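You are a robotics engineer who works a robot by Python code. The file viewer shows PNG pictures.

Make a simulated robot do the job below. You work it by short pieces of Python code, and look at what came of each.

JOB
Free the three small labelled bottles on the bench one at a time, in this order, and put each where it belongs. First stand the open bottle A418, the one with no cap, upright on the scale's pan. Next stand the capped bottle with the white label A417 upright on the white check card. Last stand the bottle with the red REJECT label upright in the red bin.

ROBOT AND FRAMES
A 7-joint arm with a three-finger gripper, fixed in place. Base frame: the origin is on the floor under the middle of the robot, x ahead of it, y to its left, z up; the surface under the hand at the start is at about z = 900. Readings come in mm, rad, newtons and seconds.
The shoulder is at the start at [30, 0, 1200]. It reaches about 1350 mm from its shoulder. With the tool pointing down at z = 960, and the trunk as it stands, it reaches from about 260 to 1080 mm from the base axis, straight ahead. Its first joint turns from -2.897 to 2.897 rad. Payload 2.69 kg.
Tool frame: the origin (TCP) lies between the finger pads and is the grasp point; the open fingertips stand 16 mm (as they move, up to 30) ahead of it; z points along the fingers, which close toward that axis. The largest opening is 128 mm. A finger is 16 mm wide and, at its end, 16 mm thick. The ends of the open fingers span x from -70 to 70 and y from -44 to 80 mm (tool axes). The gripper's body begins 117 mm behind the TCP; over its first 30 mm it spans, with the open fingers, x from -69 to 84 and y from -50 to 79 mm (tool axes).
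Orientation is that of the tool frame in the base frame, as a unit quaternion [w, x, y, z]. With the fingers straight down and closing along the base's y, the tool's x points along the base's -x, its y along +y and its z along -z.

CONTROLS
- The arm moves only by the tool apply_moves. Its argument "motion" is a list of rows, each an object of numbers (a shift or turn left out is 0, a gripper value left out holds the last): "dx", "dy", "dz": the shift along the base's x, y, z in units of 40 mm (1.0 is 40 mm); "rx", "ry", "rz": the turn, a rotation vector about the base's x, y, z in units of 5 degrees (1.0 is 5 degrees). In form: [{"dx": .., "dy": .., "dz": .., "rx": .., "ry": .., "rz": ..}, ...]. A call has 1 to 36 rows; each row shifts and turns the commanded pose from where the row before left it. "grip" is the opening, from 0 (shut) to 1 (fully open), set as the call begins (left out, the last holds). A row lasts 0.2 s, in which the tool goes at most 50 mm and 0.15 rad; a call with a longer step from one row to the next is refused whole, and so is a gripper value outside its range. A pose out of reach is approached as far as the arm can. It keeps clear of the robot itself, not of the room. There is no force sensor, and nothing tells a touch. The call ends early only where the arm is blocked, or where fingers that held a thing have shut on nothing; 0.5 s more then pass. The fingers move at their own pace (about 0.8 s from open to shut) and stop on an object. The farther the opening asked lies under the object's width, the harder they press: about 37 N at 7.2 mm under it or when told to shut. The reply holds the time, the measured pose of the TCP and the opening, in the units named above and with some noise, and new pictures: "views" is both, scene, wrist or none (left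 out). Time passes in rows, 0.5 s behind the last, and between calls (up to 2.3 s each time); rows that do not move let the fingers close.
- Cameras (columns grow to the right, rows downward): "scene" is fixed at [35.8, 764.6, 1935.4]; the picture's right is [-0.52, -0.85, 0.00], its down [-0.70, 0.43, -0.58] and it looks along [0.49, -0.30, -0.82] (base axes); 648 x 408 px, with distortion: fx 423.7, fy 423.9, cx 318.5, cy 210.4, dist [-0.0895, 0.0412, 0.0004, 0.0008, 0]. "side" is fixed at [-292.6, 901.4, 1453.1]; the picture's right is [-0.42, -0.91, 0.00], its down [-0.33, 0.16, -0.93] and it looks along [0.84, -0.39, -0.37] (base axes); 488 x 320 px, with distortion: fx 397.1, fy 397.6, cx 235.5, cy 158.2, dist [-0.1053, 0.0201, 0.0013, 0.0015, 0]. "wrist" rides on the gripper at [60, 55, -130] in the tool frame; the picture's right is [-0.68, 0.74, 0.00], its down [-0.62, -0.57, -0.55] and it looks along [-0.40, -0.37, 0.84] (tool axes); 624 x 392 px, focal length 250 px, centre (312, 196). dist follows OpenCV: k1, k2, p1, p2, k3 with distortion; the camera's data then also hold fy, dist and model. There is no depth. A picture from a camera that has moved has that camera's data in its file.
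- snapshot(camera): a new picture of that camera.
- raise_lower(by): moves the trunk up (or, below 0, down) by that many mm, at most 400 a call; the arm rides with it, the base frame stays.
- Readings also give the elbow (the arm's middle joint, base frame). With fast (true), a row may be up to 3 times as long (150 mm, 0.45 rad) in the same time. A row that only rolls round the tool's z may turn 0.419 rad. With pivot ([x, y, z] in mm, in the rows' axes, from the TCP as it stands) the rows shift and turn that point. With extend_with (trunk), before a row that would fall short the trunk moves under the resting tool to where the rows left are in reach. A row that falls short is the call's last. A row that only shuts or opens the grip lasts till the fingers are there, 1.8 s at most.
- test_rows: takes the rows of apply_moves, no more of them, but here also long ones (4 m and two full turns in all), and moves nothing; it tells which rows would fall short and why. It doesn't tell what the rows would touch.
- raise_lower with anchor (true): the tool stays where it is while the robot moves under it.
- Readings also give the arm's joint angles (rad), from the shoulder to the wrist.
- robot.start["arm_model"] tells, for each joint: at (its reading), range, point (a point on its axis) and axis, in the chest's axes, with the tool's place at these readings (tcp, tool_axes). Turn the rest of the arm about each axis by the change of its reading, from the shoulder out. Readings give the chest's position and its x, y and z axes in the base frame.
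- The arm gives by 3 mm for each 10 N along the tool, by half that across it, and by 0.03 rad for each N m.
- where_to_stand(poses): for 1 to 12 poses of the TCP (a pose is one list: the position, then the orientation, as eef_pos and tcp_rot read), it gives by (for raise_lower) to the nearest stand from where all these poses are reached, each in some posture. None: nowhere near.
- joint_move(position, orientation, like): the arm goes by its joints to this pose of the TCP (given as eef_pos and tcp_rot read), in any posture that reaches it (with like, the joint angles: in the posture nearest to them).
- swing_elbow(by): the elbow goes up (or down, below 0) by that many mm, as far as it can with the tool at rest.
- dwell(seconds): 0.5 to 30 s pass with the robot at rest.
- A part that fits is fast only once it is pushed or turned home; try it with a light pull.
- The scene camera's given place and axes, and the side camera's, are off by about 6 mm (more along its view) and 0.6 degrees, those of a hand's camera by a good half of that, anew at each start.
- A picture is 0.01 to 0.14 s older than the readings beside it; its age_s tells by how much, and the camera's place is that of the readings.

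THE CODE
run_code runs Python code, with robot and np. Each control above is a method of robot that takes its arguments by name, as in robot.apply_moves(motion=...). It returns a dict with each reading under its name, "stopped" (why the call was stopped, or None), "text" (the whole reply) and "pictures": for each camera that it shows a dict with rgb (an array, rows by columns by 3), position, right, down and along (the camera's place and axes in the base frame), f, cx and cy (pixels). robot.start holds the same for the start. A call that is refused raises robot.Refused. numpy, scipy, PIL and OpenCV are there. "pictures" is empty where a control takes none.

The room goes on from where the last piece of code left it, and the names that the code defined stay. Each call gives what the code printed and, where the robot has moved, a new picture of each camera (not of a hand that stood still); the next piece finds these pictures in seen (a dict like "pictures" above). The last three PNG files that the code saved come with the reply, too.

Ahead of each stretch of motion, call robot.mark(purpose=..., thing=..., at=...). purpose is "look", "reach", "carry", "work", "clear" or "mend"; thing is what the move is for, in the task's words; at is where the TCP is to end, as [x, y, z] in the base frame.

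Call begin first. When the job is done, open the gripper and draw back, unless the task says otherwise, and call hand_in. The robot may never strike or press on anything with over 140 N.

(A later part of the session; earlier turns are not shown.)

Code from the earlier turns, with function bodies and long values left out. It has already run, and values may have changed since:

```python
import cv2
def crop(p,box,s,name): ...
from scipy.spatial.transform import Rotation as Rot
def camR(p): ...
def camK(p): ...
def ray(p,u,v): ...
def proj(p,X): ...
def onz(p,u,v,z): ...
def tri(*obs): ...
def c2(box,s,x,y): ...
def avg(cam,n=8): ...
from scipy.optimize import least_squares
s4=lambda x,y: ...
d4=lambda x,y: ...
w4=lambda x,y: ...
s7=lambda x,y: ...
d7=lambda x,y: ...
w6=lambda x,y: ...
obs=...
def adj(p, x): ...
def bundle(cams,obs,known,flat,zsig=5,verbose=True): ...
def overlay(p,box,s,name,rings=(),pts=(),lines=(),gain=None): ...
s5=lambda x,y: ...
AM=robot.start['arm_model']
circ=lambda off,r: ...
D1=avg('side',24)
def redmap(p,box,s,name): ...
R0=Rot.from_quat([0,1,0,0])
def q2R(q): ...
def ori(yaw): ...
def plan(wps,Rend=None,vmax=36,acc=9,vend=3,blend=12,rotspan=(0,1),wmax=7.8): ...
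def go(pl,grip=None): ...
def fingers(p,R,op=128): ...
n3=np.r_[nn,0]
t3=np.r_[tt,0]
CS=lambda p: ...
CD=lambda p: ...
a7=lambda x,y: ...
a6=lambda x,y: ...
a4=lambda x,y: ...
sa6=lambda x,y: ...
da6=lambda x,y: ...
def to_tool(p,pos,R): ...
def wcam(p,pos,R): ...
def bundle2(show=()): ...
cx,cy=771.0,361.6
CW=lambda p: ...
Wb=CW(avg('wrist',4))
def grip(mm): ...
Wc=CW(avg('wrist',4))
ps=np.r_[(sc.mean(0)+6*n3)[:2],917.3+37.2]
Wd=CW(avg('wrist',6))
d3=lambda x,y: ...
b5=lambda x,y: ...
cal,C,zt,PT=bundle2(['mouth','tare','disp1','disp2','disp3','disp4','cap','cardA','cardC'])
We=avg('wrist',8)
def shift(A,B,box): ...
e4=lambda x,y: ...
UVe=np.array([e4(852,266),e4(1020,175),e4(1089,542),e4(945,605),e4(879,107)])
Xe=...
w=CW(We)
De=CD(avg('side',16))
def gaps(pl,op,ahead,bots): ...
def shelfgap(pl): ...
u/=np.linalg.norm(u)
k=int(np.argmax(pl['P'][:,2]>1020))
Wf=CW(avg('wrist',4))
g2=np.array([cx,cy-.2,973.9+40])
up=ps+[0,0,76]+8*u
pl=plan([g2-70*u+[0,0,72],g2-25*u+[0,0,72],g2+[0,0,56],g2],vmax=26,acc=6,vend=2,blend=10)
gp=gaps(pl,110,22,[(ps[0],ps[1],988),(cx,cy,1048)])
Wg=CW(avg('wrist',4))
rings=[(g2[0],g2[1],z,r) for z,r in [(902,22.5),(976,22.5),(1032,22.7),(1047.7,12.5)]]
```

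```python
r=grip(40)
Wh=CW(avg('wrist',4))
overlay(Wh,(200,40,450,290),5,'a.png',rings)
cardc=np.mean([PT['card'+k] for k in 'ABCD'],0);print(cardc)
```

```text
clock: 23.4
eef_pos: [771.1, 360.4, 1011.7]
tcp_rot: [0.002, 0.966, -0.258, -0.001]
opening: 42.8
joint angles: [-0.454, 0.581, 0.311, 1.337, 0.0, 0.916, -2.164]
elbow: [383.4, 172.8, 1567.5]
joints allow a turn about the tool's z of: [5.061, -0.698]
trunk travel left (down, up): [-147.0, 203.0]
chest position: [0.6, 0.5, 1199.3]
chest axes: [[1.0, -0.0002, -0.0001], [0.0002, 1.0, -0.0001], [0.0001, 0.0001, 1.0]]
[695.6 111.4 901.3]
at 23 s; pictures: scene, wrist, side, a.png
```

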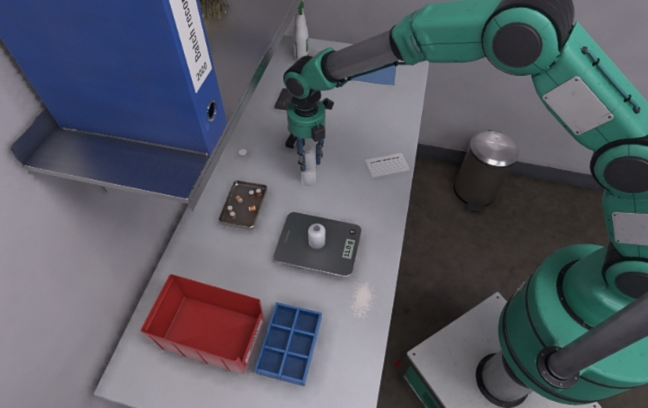

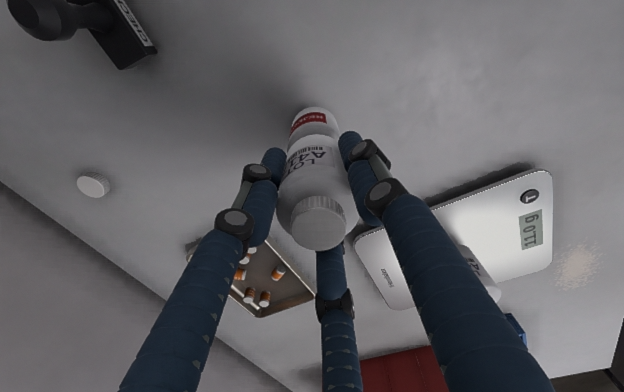

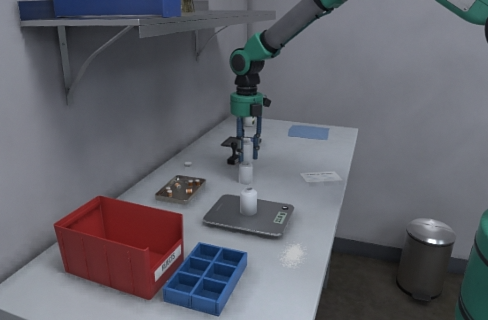

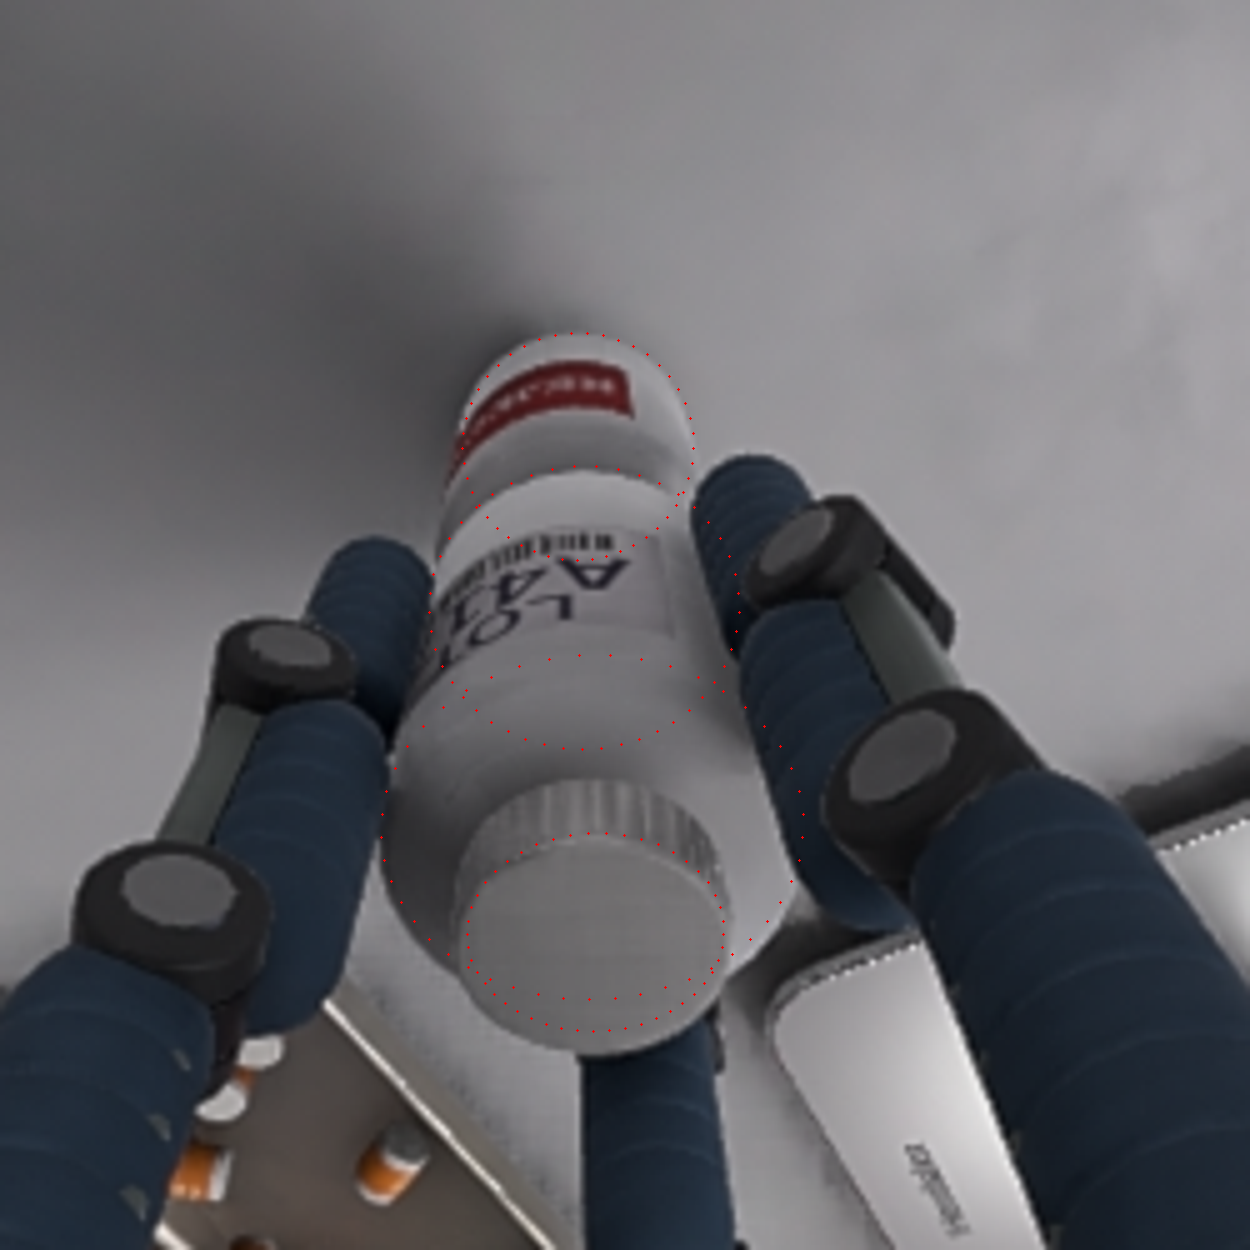

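```python
pc=np.r_[cardc[:2],939.1];u=(pc-g2)*[1,1,0];u/=np.linalg.norm(u)
pl=plan([g2+[0,0,24],g2+90*u+[0,0,24],pc-35*u+[0,0,55],pc+[0,0,32],pc],vmax=28,acc=4,vend=1,blend=7)
print(len(pl['rows']));print(robot.test_rows(motion=pl['rows'])['text'])
robot.mark(purpose='carry',thing='capped bottle A417',at=pc.tolist())
go(pl)
Wi=CW(avg('wrist',6));Di=CD(avg('side',12))
crop(Wi,(130,0,500,280),4,'a.png')
overlay(Di,(295,140,350,195),18,'b.png',[(pc[0],pc[1],900.4,20)])
try: print(shift(Wh,Wi,(298,143,332,168)),shift(Wh,Wi,(296,193,342,215)))
except Exception as e: print('no match')
```

```text
21
every row is in reach
clock: 27.9
eef_pos: [695.4, 110.5, 940.0]
tcp_rot: [0.002, 0.966, -0.258, -0.001]
opening: 42.8
joint angles: [-0.164, 0.374, 0.48, 1.655, -0.002, 0.635, -2.452]
elbow: [362.9, 53.4, 1604.9]
joints allow a turn about the tool's z of: [5.411, -0.524]
trunk travel left (down, up): [-147.0, 203.0]
chest position: [0.4, 0.4, 1199.4]
chest axes: [[1.0, -0.0002, 0.0], [0.0002, 1.0, 0.0], [0.0, 0.0, 1.0]]
stopped None pos err [-0.2 -0.9  0.9] rot err deg [-0.19, 0.17, 0.09]
(0.94, [0.39, 0.46]) (0.83, [0.87, 0.71])
at 28 s; pictures: scene, wrist, side, a.png, b.png
```

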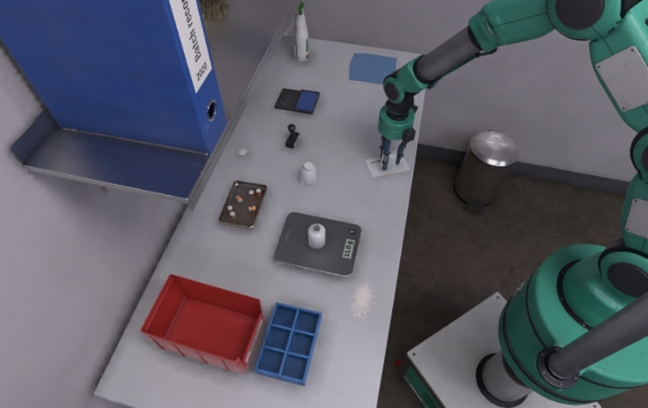

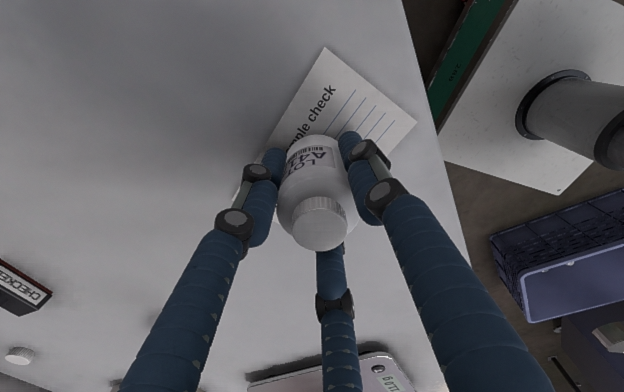

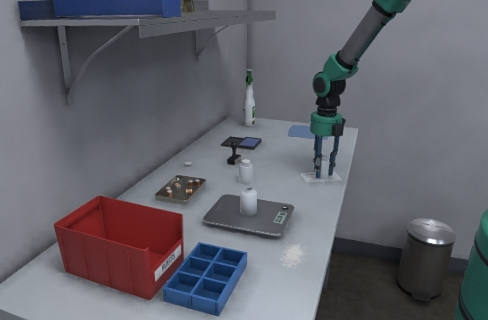

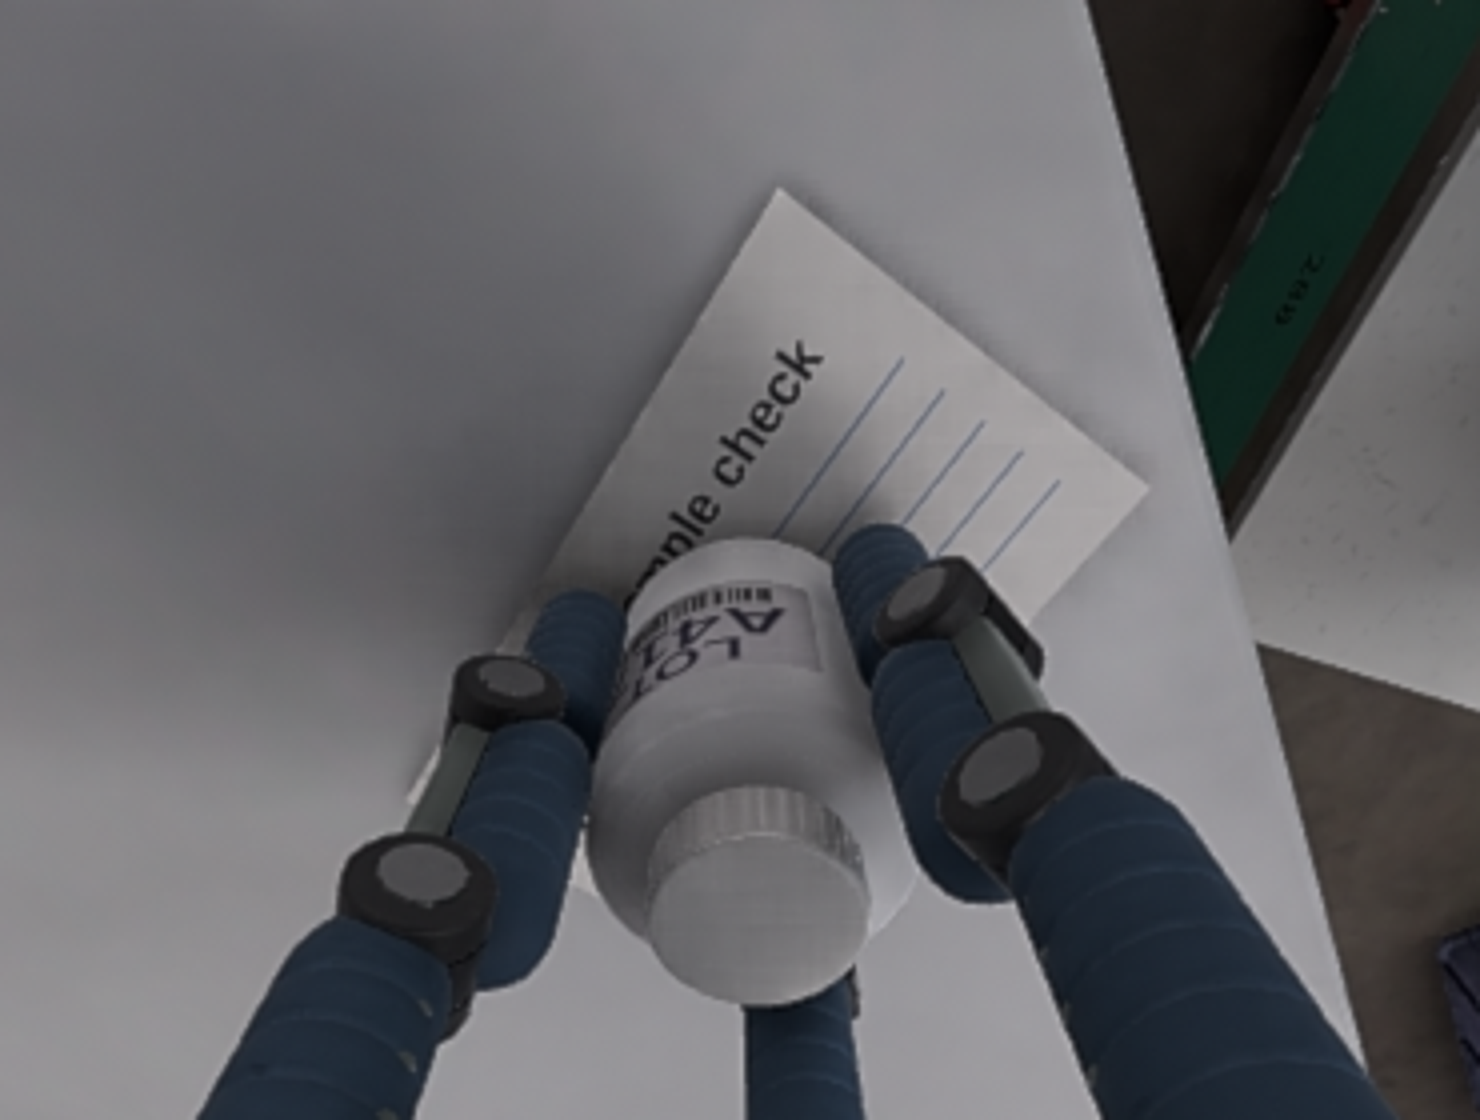

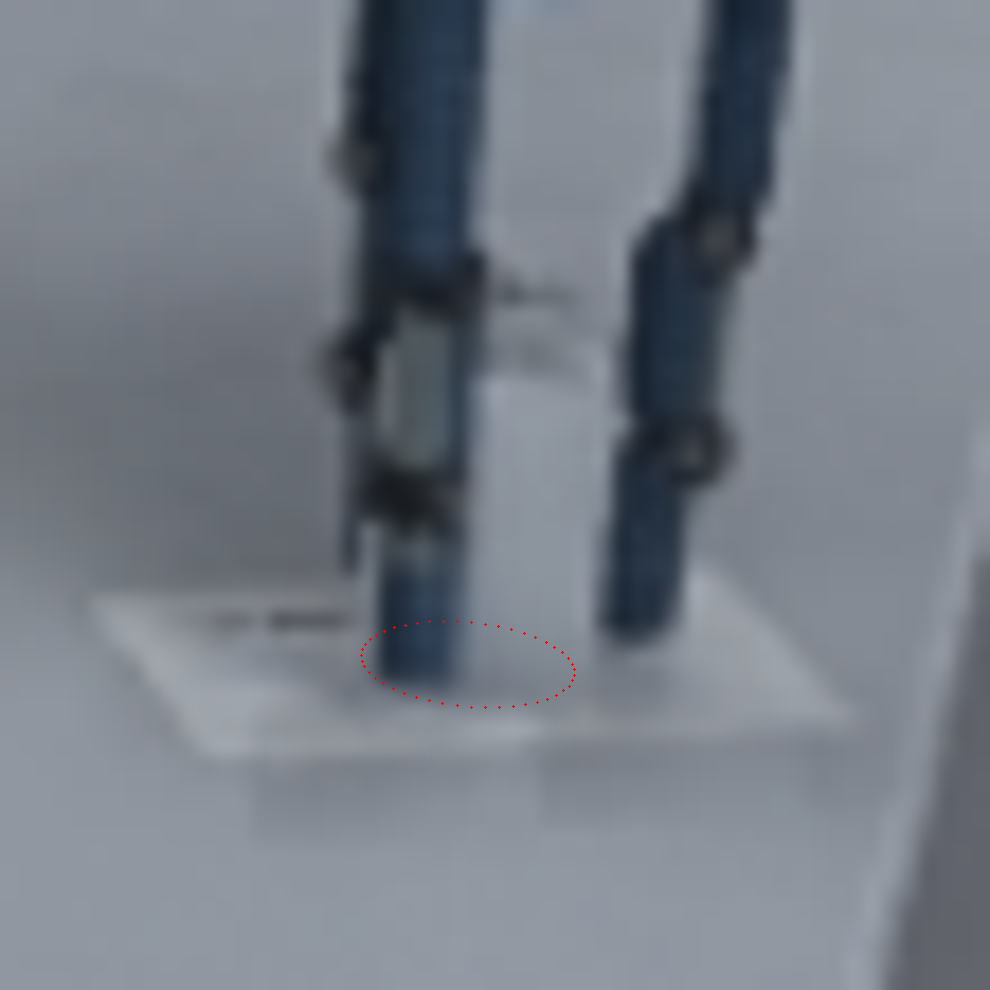

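```python
g3=np.array([cx+.2,cy,942.]);u=(g3-pc)*[1,1,0];u/=np.linalg.norm(u)
up=pc+[0,0,76]+6*u
robot.mark(purpose='clear',thing='capped bottle A417',at=up.tolist())
grip(100)
pl=plan([pc+[0,0,52],up],vmax=28,acc=8,vend=10,blend=10);print(gaps(pl,100,24,[(pc[0],pc[1],975)]));go(pl)
pl=plan([g3-80*u+[0,0,76],g3-22*u+[0,0,74],g3+[0,0,58],g3],ori(132.7),vmax=34,acc=7,vend=2,blend=10,rotspan=(.1,.75))
gp=gaps(pl,100,24,[(pc[0],pc[1],975),(cx,cy,975)]);print(len(pl['rows']),gp,shelfgap(pl));assert min(gp)>13
robot.mark(purpose='reach',thing='bottle with the red REJECT label',at=g3.tolist());go(pl)
Wj=CW(avg('wrist',4))
rings=[(g3[0],g3[1],z,r) for z,r in [(902,22.5),(958,22.7),(974.4,13.2)]]
overlay(Wj,(200,40,450,290),5,'a.png',rings)
Sj=CS(avg('scene',8));Dj=CD(avg('side',8))
crop(Sj,(130,260,290,385),8,'b.png');crop(Dj,(45,185,205,310),8,'c.png')
```

```text
clock: 29.1
eef_pos: [695.6, 110.8, 938.8]
tcp_rot: [0.002, 0.966, -0.258, -0.001]
opening: 99.7
joint angles: [-0.164, 0.398, 0.445, 1.677, -0.002, 0.625, -2.452]
elbow: [369.5, 53.1, 1608.2]
joints allow a turn about the tool's z of: [5.411, -0.524]
trunk travel left (down, up): [-147.0, 203.0]
chest position: [-0.3, 0.4, 1202.9]
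chest axes: [[1.0, -0.0002, -0.0001], [0.0002, 1.0, 0.0], [0.0001, 0.0, 1.0]]
[np.float64(26.2)]
clock: 30.9
eef_pos: [696.9, 116.9, 1014.1]
tcp_rot: [0.001, 0.966, -0.258, 0.0]
opening: 99.7
joint angles: [-0.175, 0.321, 0.4, 1.686, -0.002, 0.737, -2.442]
elbow: [328.4, 52.0, 1642.9]
joints allow a turn about the tool's z of: [5.411, -0.524]
trunk travel left (down, up): [-147.0, 203.0]
chest position: [-0.4, 0.4, 1202.9]
chest axes: [[1.0, -0.0002, 0.0], [0.0002, 1.0, -0.0001], [0.0, 0.0001, 1.0]]
stopped None pos err [-0.4 -0.2 -1. ] rot err deg [-0.11, 0.03, 0.09]
16 [np.float64(16.7), np.float64(19.5)] 78.6
clock: 34.6
eef_pos: [771.4, 359.9, 942.8]
tcp_rot: [0.002, 0.917, -0.399, -0.001]
opening: 99.7
joint angles: [-0.454, 0.648, 0.344, 1.328, -0.002, 0.826, -1.866]
elbow: [409.1, 186.1, 1533.0]
joints allow a turn about the tool's z of: [4.887, -1.047]
trunk travel left (down, up): [-147.0, 203.0]
chest position: [-0.3, 0.4, 1202.9]
chest axes: [[1.0, -0.0002, -0.0001], [0.0002, 1.0, -0.0001], [0.0001, 0.0001, 1.0]]
stopped None pos err [ 0.2 -1.7  0.8] rot err deg [-0.16, 0.2, 0.27]
at 35 s; pictures: scene, wrist, side, a.png, b.png, c.png
```

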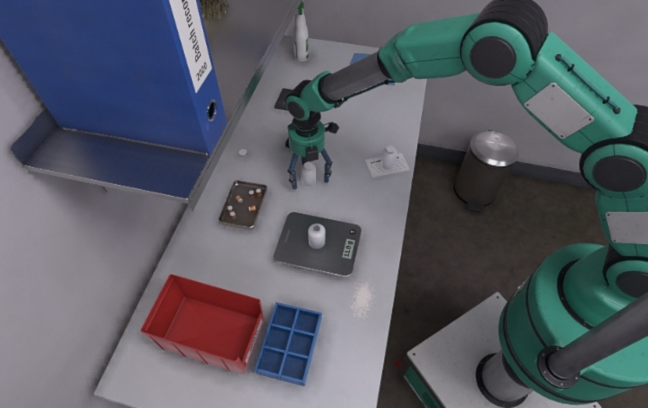

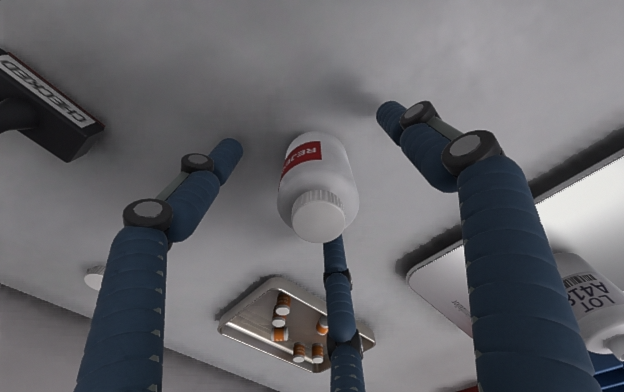

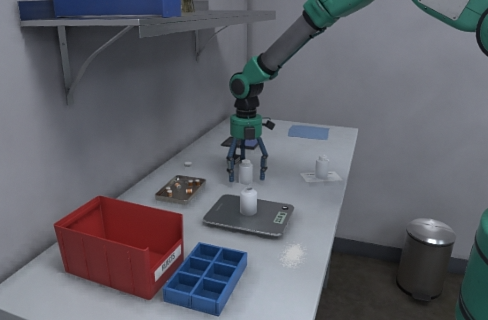

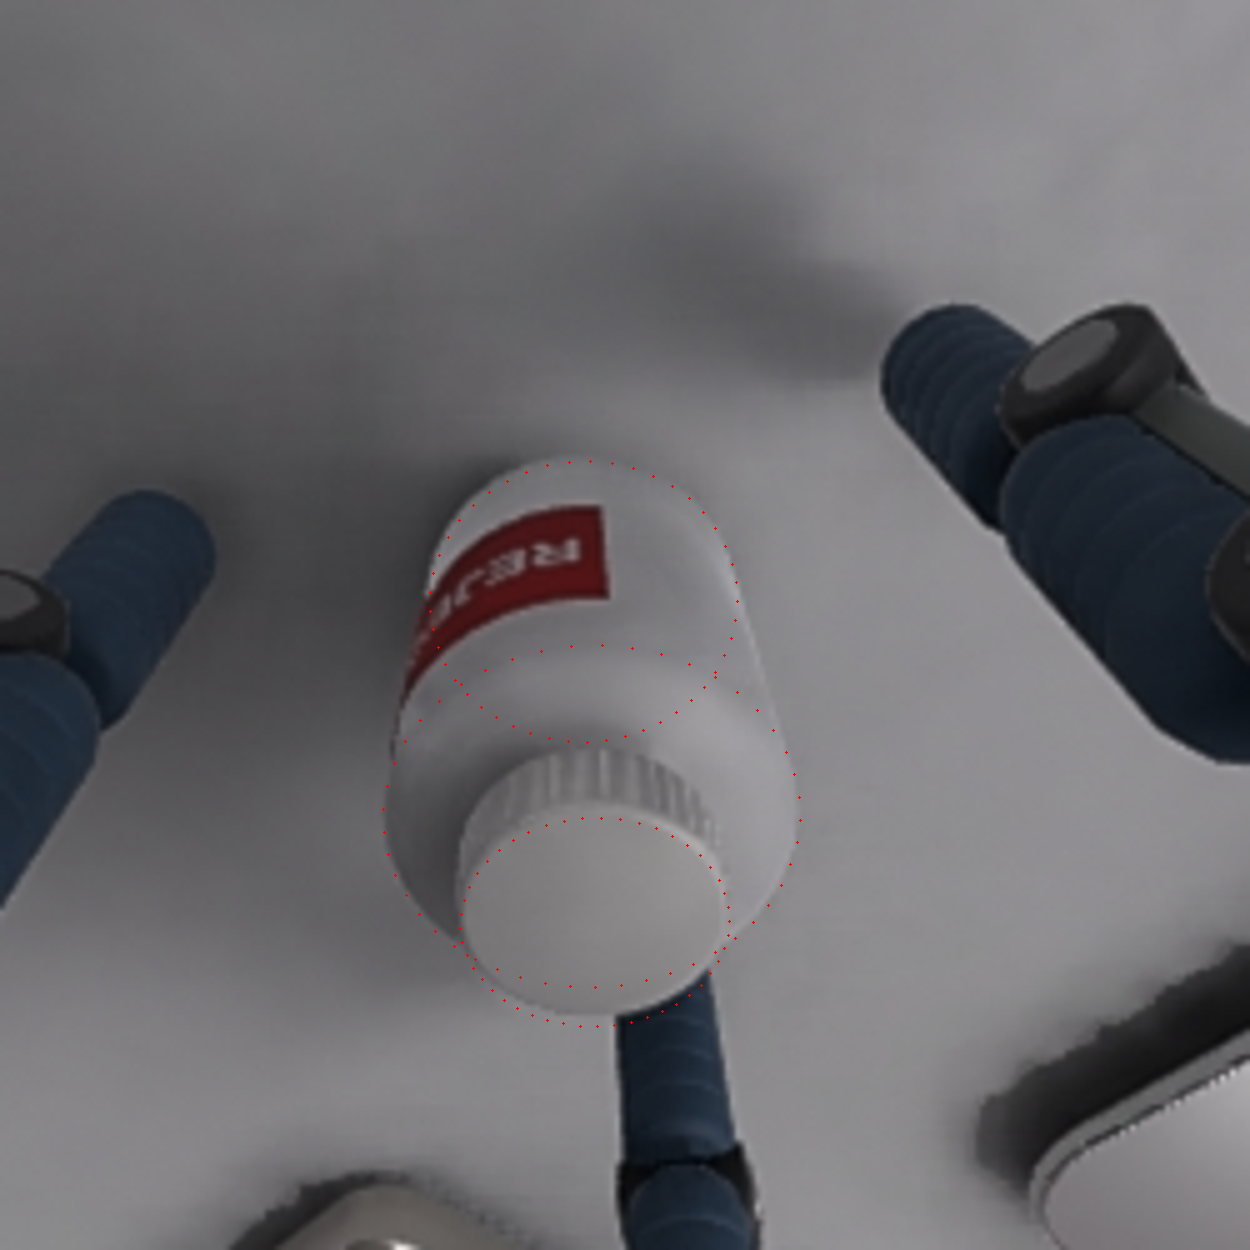

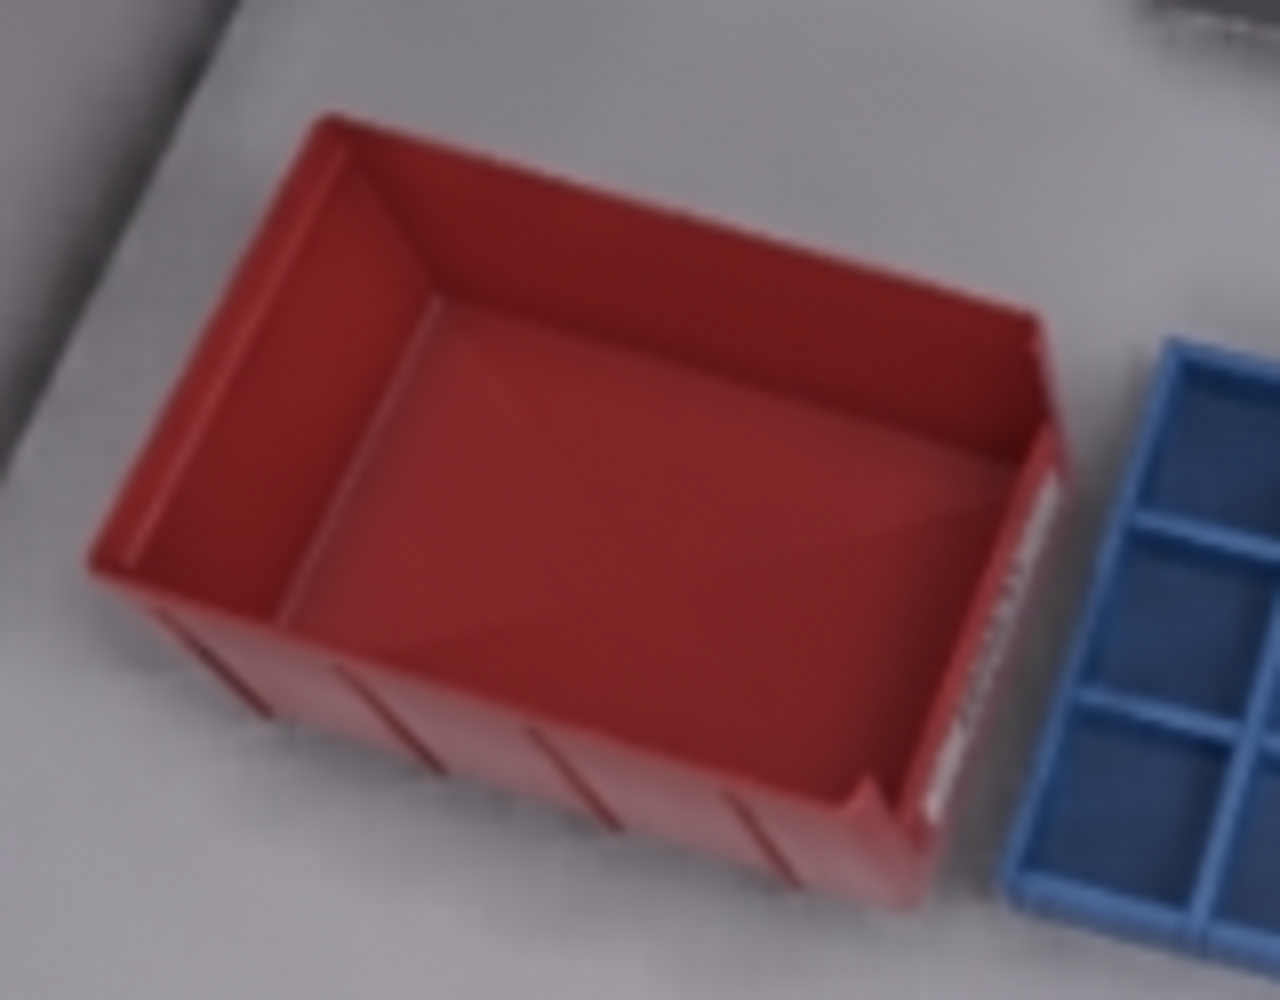

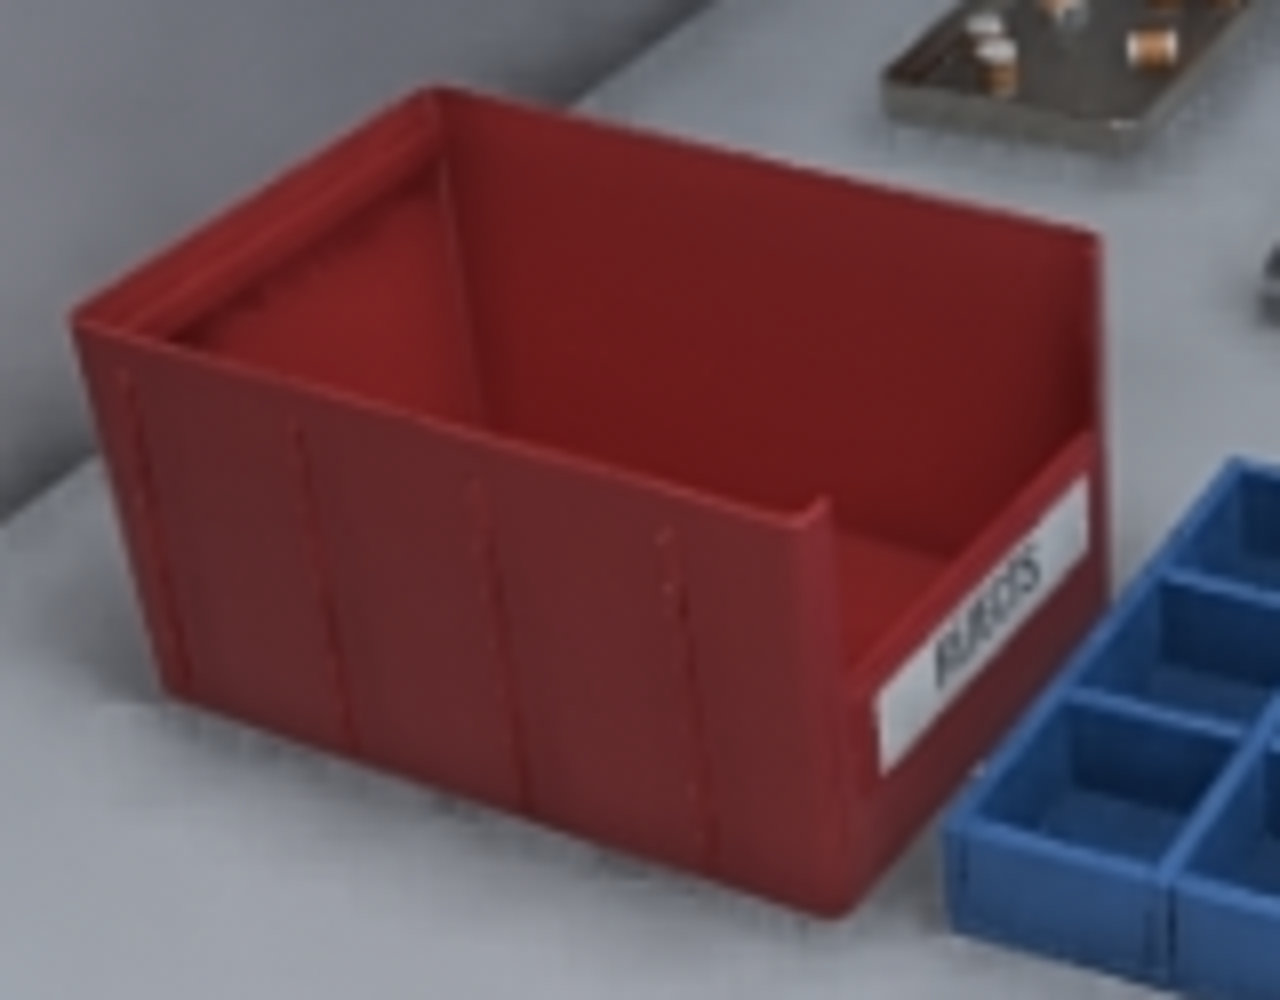

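```python
r=grip(40);Wk=CW(avg('wrist',4))
s8=lambda x,y:c2((130,260),8,x,y);d8=lambda x,y:c2((45,185),8,x,y)
B={}
for n,a,b in [('b1',(323,110),(430,82)),('b2',(1042,315),(1103,234)),('b3',(848,811),(805,524)),('b4',(85,566),(67,320)),('ret3',(866,774),(826,494)),('f2',(1050,420),(1092,428)),('f3',(897,825),(842,686))]:
    B[n],e=tri((Sj,*s8(*a)),(Dj,*d8(*b)));print(n,B[n],e)
bc=np.mean([B[k] for k in('b1','b2','b3','b4')],0);bl=(B['b1']+B['b4']-B['b2']-B['b3'])*[1,1,0];bl/=np.linalg.norm(bl);bw=np.array([bl[1],-bl[0],0]);bc[2]=0
print(bc,np.degrees(np.arctan2(bl[1],bl[0])),{k:(round((v-bc)@bl),round((v-bc)@bw)) for k,v in B.items()})
for z in(901,903,905,908):print(z,[(round((X-bc)@bl,1),round((X-bc)@bw,1)) for X in[onz(Sj,*s8(*uv),z) for uv in[(440,292),(730,380),(1010,468),(282,620)]]])
AP=np.array(AM['point']);AA=np.array(AM['axis']);q0=np.array(AM['at'])
def fk(q,ch):
    R=Rot.identity();t=np.zeros(3);pts=[]
    for i in range(7):
        pts.append(R.apply(AP[i])+t);Ri=Rot.from_rotvec(AA[i]*(q[i]-q0[i]))
        t=R.apply(AP[i]-Ri.apply(AP[i]))+t;R=R*Ri
    return np.array(pts)+ch,R.apply(AM['tcp'])+t+ch,R*R0
def armgap(pl,q,ch):
    q=np.array(q);out=[]
    for p,R in zip(pl['P'],pl['R']):
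        def f(x):
            _,tp,Rr=fk(x,ch);return np.r_[tp-p,500*(Rr*R.inv()).as_rotvec(),3*(x-q)]
        q=least_squares(f,q).x;pts=fk(q,ch)[0]
        X=np.vstack([np.linspace(pts[3],pts[4],8),np.linspace(pts[4],pts[5],40),np.linspace(pts[5],pts[6],4)])
        d=np.linalg.norm(np.c_[np.maximum(849-X@n3,0),np.maximum(-200-X@t3,0),np.maximum(1394-X[:,2],0)],axis=1)
        out.append(d.min()-55)
    return np.array(out)
bp=lambda l,w,z:bc+l*bl+w*bw+[0,0,z]
pb=bp(-25,0,942+3)
pl=plan([g3+[0,0,35],g3-90*t3+[0,0,105],bp(-112,125,1082),bp(-112,0,1082),bp(-100,0,1040),bp(-45,0,1026),pb+[0,0,55],pb+[0,0,10]],vmax=34,acc=5,vend=2,blend=8)
ag=armgap(pl,r['joint angles'],np.array(r['chest position']))
for p,a in zip(pl['P'],ag):print(round((p-bc)@bl),round((p-bc)@bw),round(p[2]-42),'n',round(p@n3),'arm gap',round(a),'to A418',round(np.linalg.norm((p-ps)[:2])))
```

```text
clock: 35.7
eef_pos: [769.0, 360.2, 940.7]
tcp_rot: [0.002, 0.917, -0.399, -0.001]
opening: 43.1
joint angles: [-0.454, 0.648, 0.344, 1.33, -0.002, 0.826, -1.866]
elbow: [409.1, 186.1, 1533.0]
joints allow a turn about the tool's z of: [4.887, -1.047]
trunk travel left (down, up): [-147.0, 203.0]
chest position: [-0.3, 0.4, 1202.9]
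chest axes: [[1.0, -0.0002, -0.0001], [0.0002, 1.0, 0.0], [0.0001, 0.0, 1.0]]
b1 [ 610.   839.5 1022.4] [0.0, 0.0]
b2 [ 439.9  681.9 1021.9] [0.2, 0.2]
b3 [ 340.1  789.7 1020.5] [1.3, 1.3]
b4 [ 511.1  948.  1019.7] [0.1, 0.1]
ret3 [ 345.9  782.1 1023.2] [0.5, 0.5]
f2 [433.5 690.1 965.7] [0.2, 0.2]
f3 [348.  782.2 966. ] [0.1, 0.1]
[475.3 814.8   0. ] 42.803430434541184 {'b1': (116, 73), 'b2': (-116, 73), 'b3': (-116, -73), 'b4': (117, -73), 'ret3': (-117, -64), 'f2': (-115, 63), 'f3': (-116, -63)}
901 [(np.float64(110.1), np.float64(69.1)), (np.float64(5.3), np.float64(68.2)), (np.float64(-92.5), np.float64(66.1)), (np.float64(109.5), np.float64(-46.1))]
903 [(np.float64(109.2), np.float64(68.4)), (np.float64(4.6), np.float64(67.6)), (np.float64(-93.0), np.float64(65.4)), (np.float64(108.6), np.float64(-46.5))]
905 [(np.float64(108.2), np.float64(67.8)), (np.float64(3.9), np.float64(66.9)), (np.float64(-93.5), np.float64(64.8)), (np.float64(107.7), np.float64(-46.9))]
908 [(np.float64(106.9), np.float64(66.8)), (np.float64(2.8), np.float64(66.0)), (np.float64(-94.3), np.float64(63.9)), (np.float64(106.3), np.float64(-47.5))]
-91 534 900 n 801 arm gap 102 to A418 234
-91 534 904 n 801 arm gap 99 to A418 234
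-91 534 913 n 801 arm gap 94 to A418 234
-91 533 926 n 801 arm gap 85 to A418 234
-91 524 942 n 801 arm gap 74 to A418 226
-92 506 956 n 801 arm gap 64 to A418 209
-93 484 974 n 801 arm gap 52 to A418 188
-94 458 994 n 801 arm gap 37 to A418 165
-95 428 1007 n 800 arm gap 27 to A418 140
-97 395 1010 n 800 arm gap 24 to A418 114
-99 362 1014 n 799 arm gap 21 to A418 93
-101 328 1018 n 799 arm gap 19 to A418 80
-103 295 1021 n 798 arm gap 17 to A418 81
-104 262 1025 n 798 arm gap 15 to A418 94
-106 229 1029 n 797 arm gap 13 to A418 115
-108 196 1032 n 797 arm gap 11 to A418 141
-110 162 1036 n 796 arm gap 9 to A418 170
-112 129 1039 n 796 arm gap 7 to A418 200
-112 96 1040 n 797 arm gap 6 to A418 232
-112 62 1040 n 798 arm gap 5 to A418 264
-112 29 1040 n 799 arm gap 6 to A418 297
-110 1 1031 n 803 arm gap 20 to A418 324
-100 0 1003 n 812 arm gap 31 to A418 327
-77 0 992 n 836 arm gap 25 to A418 334
-54 0 986 n 859 arm gap 16 to A418 341
-37 0 974 n 875 arm gap 16 to A418 348
-28 0 959 n 885 arm gap 22 to A418 352
-25 0 944 n 887 arm gap 31 to A418 353
-25 0 932 n 888 arm gap 39 to A418 353
-25 0 923 n 888 arm gap 45 to A418 353
-25 0 916 n 888 arm gap 49 to A418 353
-25 0 913 n 888 arm gap 51 to A418 353
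at 36 s; pictures: scene, wrist, side
```

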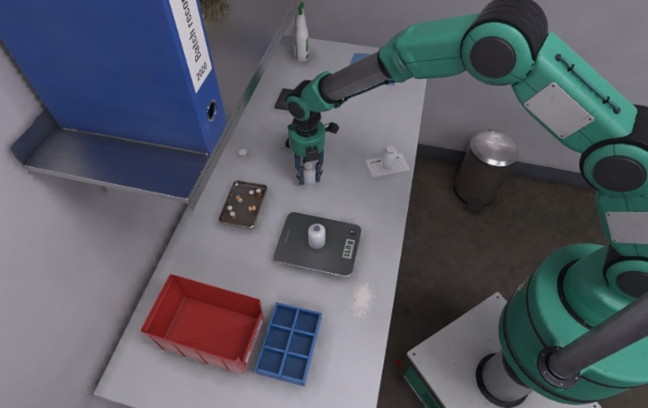

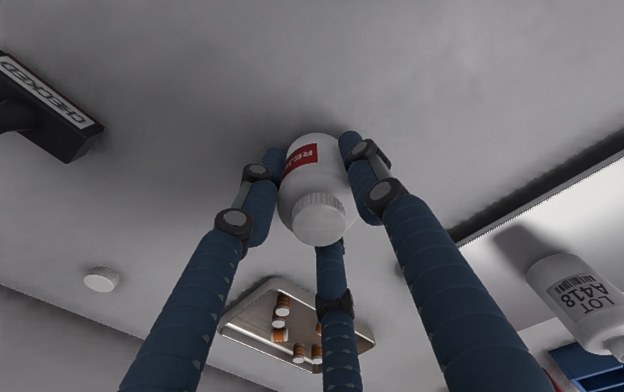

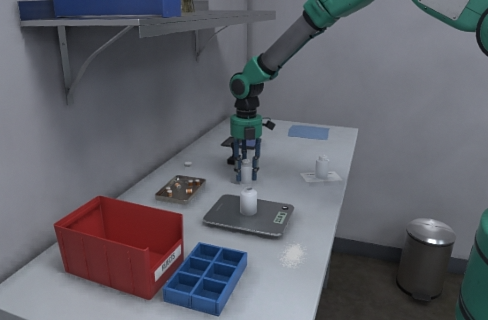

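```python
pb=bp(-38,0,945)
pl=plan([g3+[0,0,40],g3-80*t3-8*n3+[0,0,108],bp(-142,140,1082),bp(-142,0,1082),bp(-55,0,1018),pb+[0,0,45],pb+[0,0,10]],vmax=32,acc=4,vend=2,blend=10)
ag=armgap(pl,r['joint angles'],np.array(r['chest position']))
for p,a in list(zip(pl['P'],ag))[::1]:print(round((p-bc)@bl),round((p-bc)@bw),round(p[2]-42),'gap',round(a),end=' | ')
assert ag.min()>20 and len(pl['rows'])<=36
tx=robot.test_rows(motion=pl['rows'])['text'];print(tx);assert 'every row' in tx
robot.mark(purpose='carry',thing='bottle with the red REJECT label',at=pb.tolist())
r=go(pl)
Wl=CW(avg('wrist',6));Sl=CS(avg('scene',8));Dl=CD(avg('side',8))
rect=lambda l,w,z:[bp(a*l,b*w,z) for a,b in[(1,1),(1,-1),(-1,-1),(-1,1),(1,1)]]
overlay(Wl,(0,0,624,392),2,'a.png',lines=[rect(110,68,903)],gain=(0,200))
crop(Sl,(130,240,310,385),7,'b.png');crop(Dl,(45,0,245,310),4,'c.png')
```

```text
-91 534 900 gap 102 | -91 534 903 gap 99 | -91 534 911 gap 95 | -91 533 922 gap 88 | -91 531 937 gap 78 | -93 520 952 gap 68 | -95 503 966 gap 59 | -98 482 984 gap 47 | -101 459 1003 gap 34 | -105 429 1011 gap 30 | -109 398 1014 gap 30 | -113 367 1017 gap 30 | -117 336 1020 gap 30 | -121 304 1023 gap 30 | -125 273 1026 gap 30 | -129 242 1030 gap 31 | -133 211 1033 gap 32 | -137 180 1036 gap 33 | -141 149 1039 gap 34 | -142 117 1040 gap 34 | -142 86 1040 gap 33 | -142 54 1040 gap 32 | -142 23 1040 gap 33 | -132 1 1033 gap 35 | -111 0 1017 gap 29 | -92 0 1003 gap 26 | -74 0 990 gap 24 | -59 0 978 gap 24 | -48 0 965 gap 27 | -41 0 952 gap 33 | -39 0 940 gap 40 | -38 0 929 gap 46 | -38 0 922 gap 51 | -38 0 916 gap 55 | -38 0 913 gap 57 | every row is in reach
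clock: 43.0
eef_pos: [447.2, 788.4, 953.3]
tcp_rot: [0.002, 0.917, -0.399, -0.001]
opening: 43.1
joint angles: [-1.084, 0.77, 0.293, 1.134, 0.002, 0.948, -1.237]
elbow: [242.1, 402.2, 1496.9]
joints allow a turn about the tool's z of: [4.189, -1.745]
trunk travel left (down, up): [-147.0, 203.0]
chest position: [-0.3, 0.5, 1202.9]
chest axes: [[1.0, -0.0002, -0.0001], [0.0002, 1.0, -0.0001], [0.0001, 0.0001, 1.0]]
stopped None pos err [-0.2 -0.6 -1.7] rot err deg [-0.16, 0.2, 0.27]
at 43 s; pictures: scene, wrist, side, a.png, b.png, c.png
```

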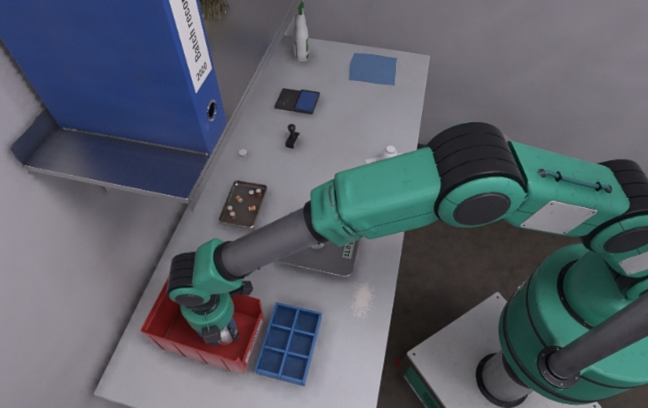

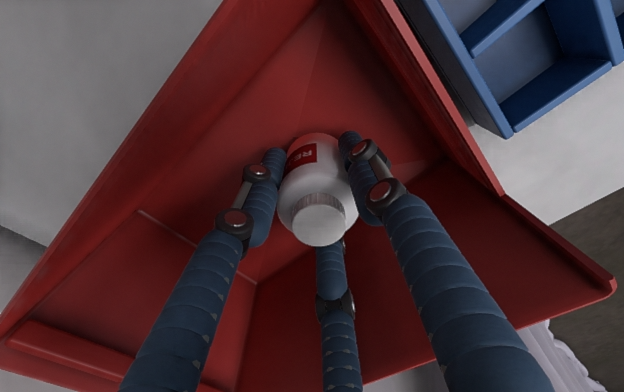

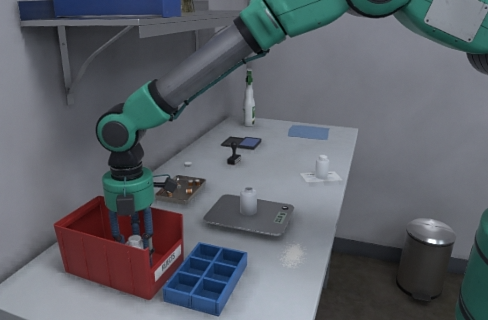

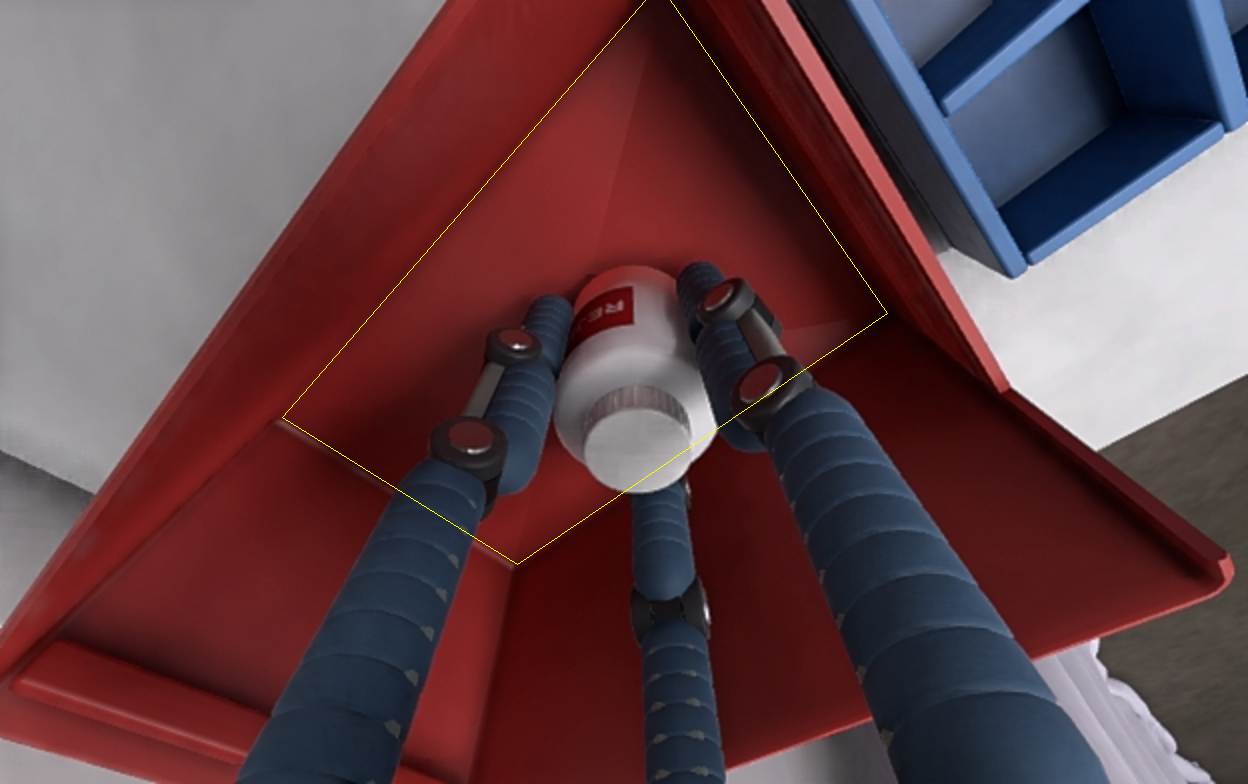

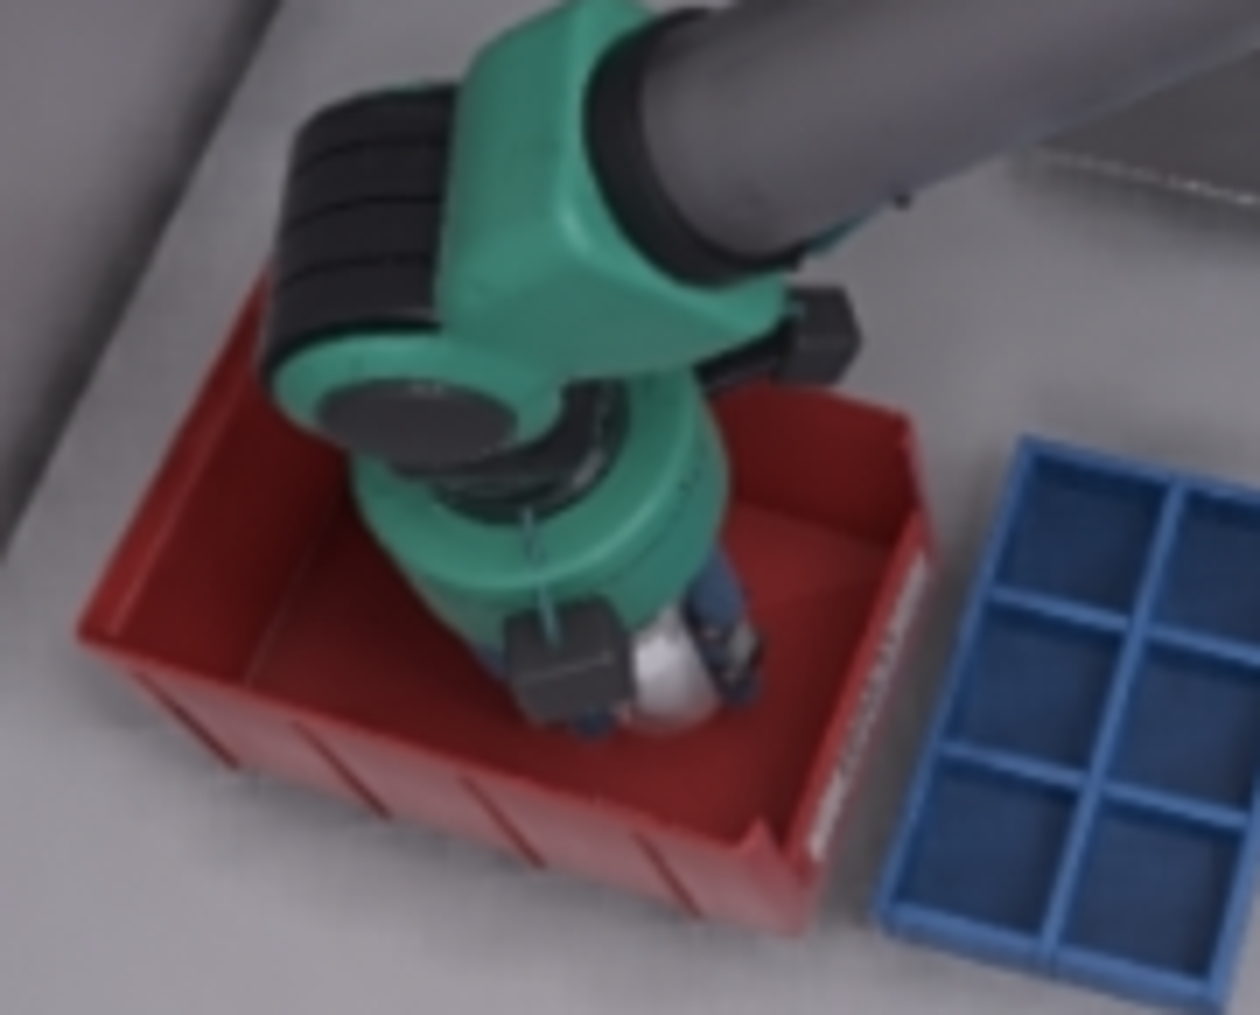

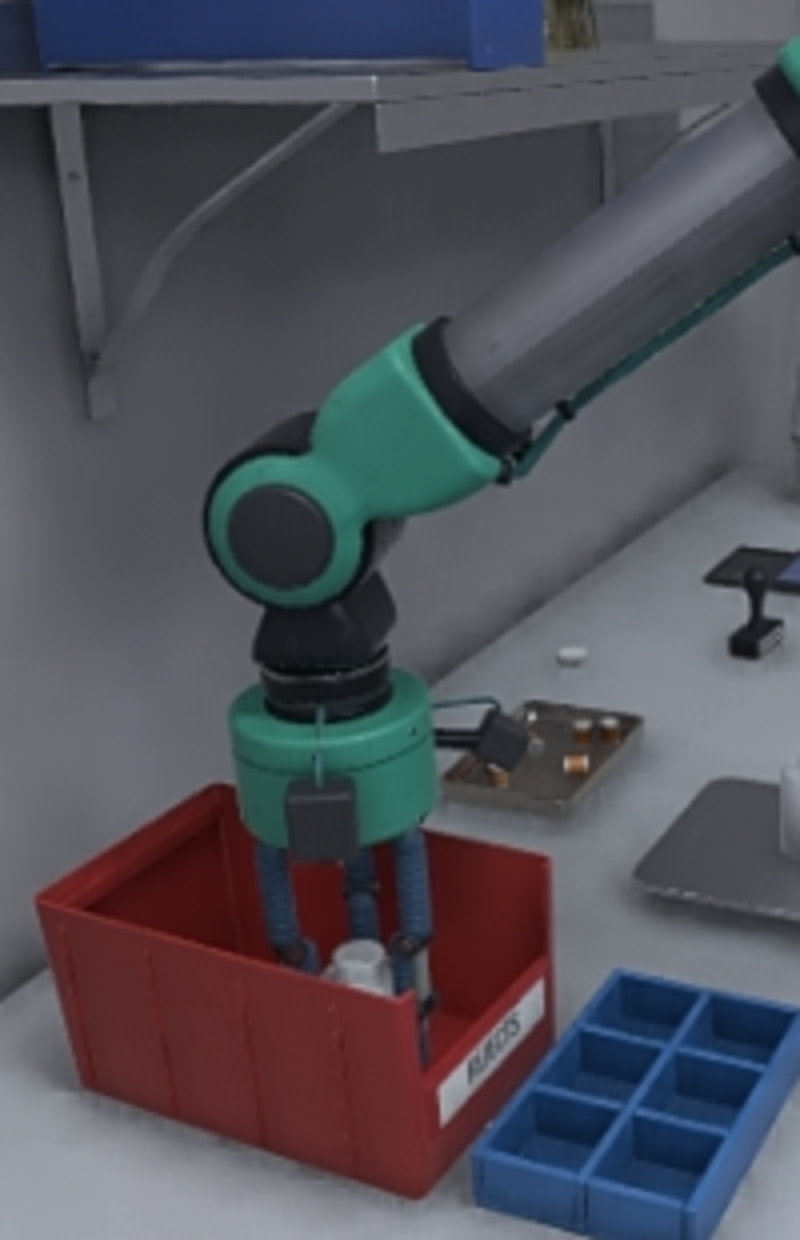

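```python
l2=lambda x,y:c2((0,0),2,x,y)
print('corner',tri((Sj,*s8(440,292)),(Wl,*l2(277,420))))
print('blue3 top',tri((C['S'],*obs['blue4']['S']),(C['D'],*obs['blue4']['D']),(Wl,*l2(1014,279))),PT['blue4'])
for z in(900,903,906):
    print(z,[(round(float((X-bc)@bl),1),round(float((X-bc)@bw),1)) for X in [onz(Wl,*l2(*uv),z) for uv in[(277,420),(512,568),(893,314),(648,58),(600,230)]]+[onz(Sj,*s8(*uv),z) for uv in[(440,292),(960,508),(790,552)]]])
print(shift(Wk,Wl,(290,138,325,168)))
```

```text
corner (array([600.6, 838.1, 907.1]), [0.9, 0.9])
blue3 top (array([329. , 764.2, 932.9]), [0.6, 0.5, 1.0]) [328.9 763.9 933.1]
900 [(116.5, 69.1), (118.3, -70.2), (-111.7, -71.8), (-96.2, 57.2), (-49.6, 30.3), (110.5, 69.4), (-81.7, 49.5), (-35.3, 20.8)]
903 [(113.1, 68.9), (114.9, -68.1), (-111.3, -69.6), (-96.1, 57.2), (-50.2, 30.8), (109.2, 68.4), (-82.5, 48.6), (-36.2, 20.0)]
906 [(109.7, 68.8), (111.5, -65.9), (-111.0, -67.5), (-96.0, 57.3), (-50.9, 31.3), (107.8, 67.5), (-83.2, 47.7), (-37.2, 19.1)]
(0.93, [-0.47, 0.1])
at 43 s; pictures: none, as the robot has not moved
```

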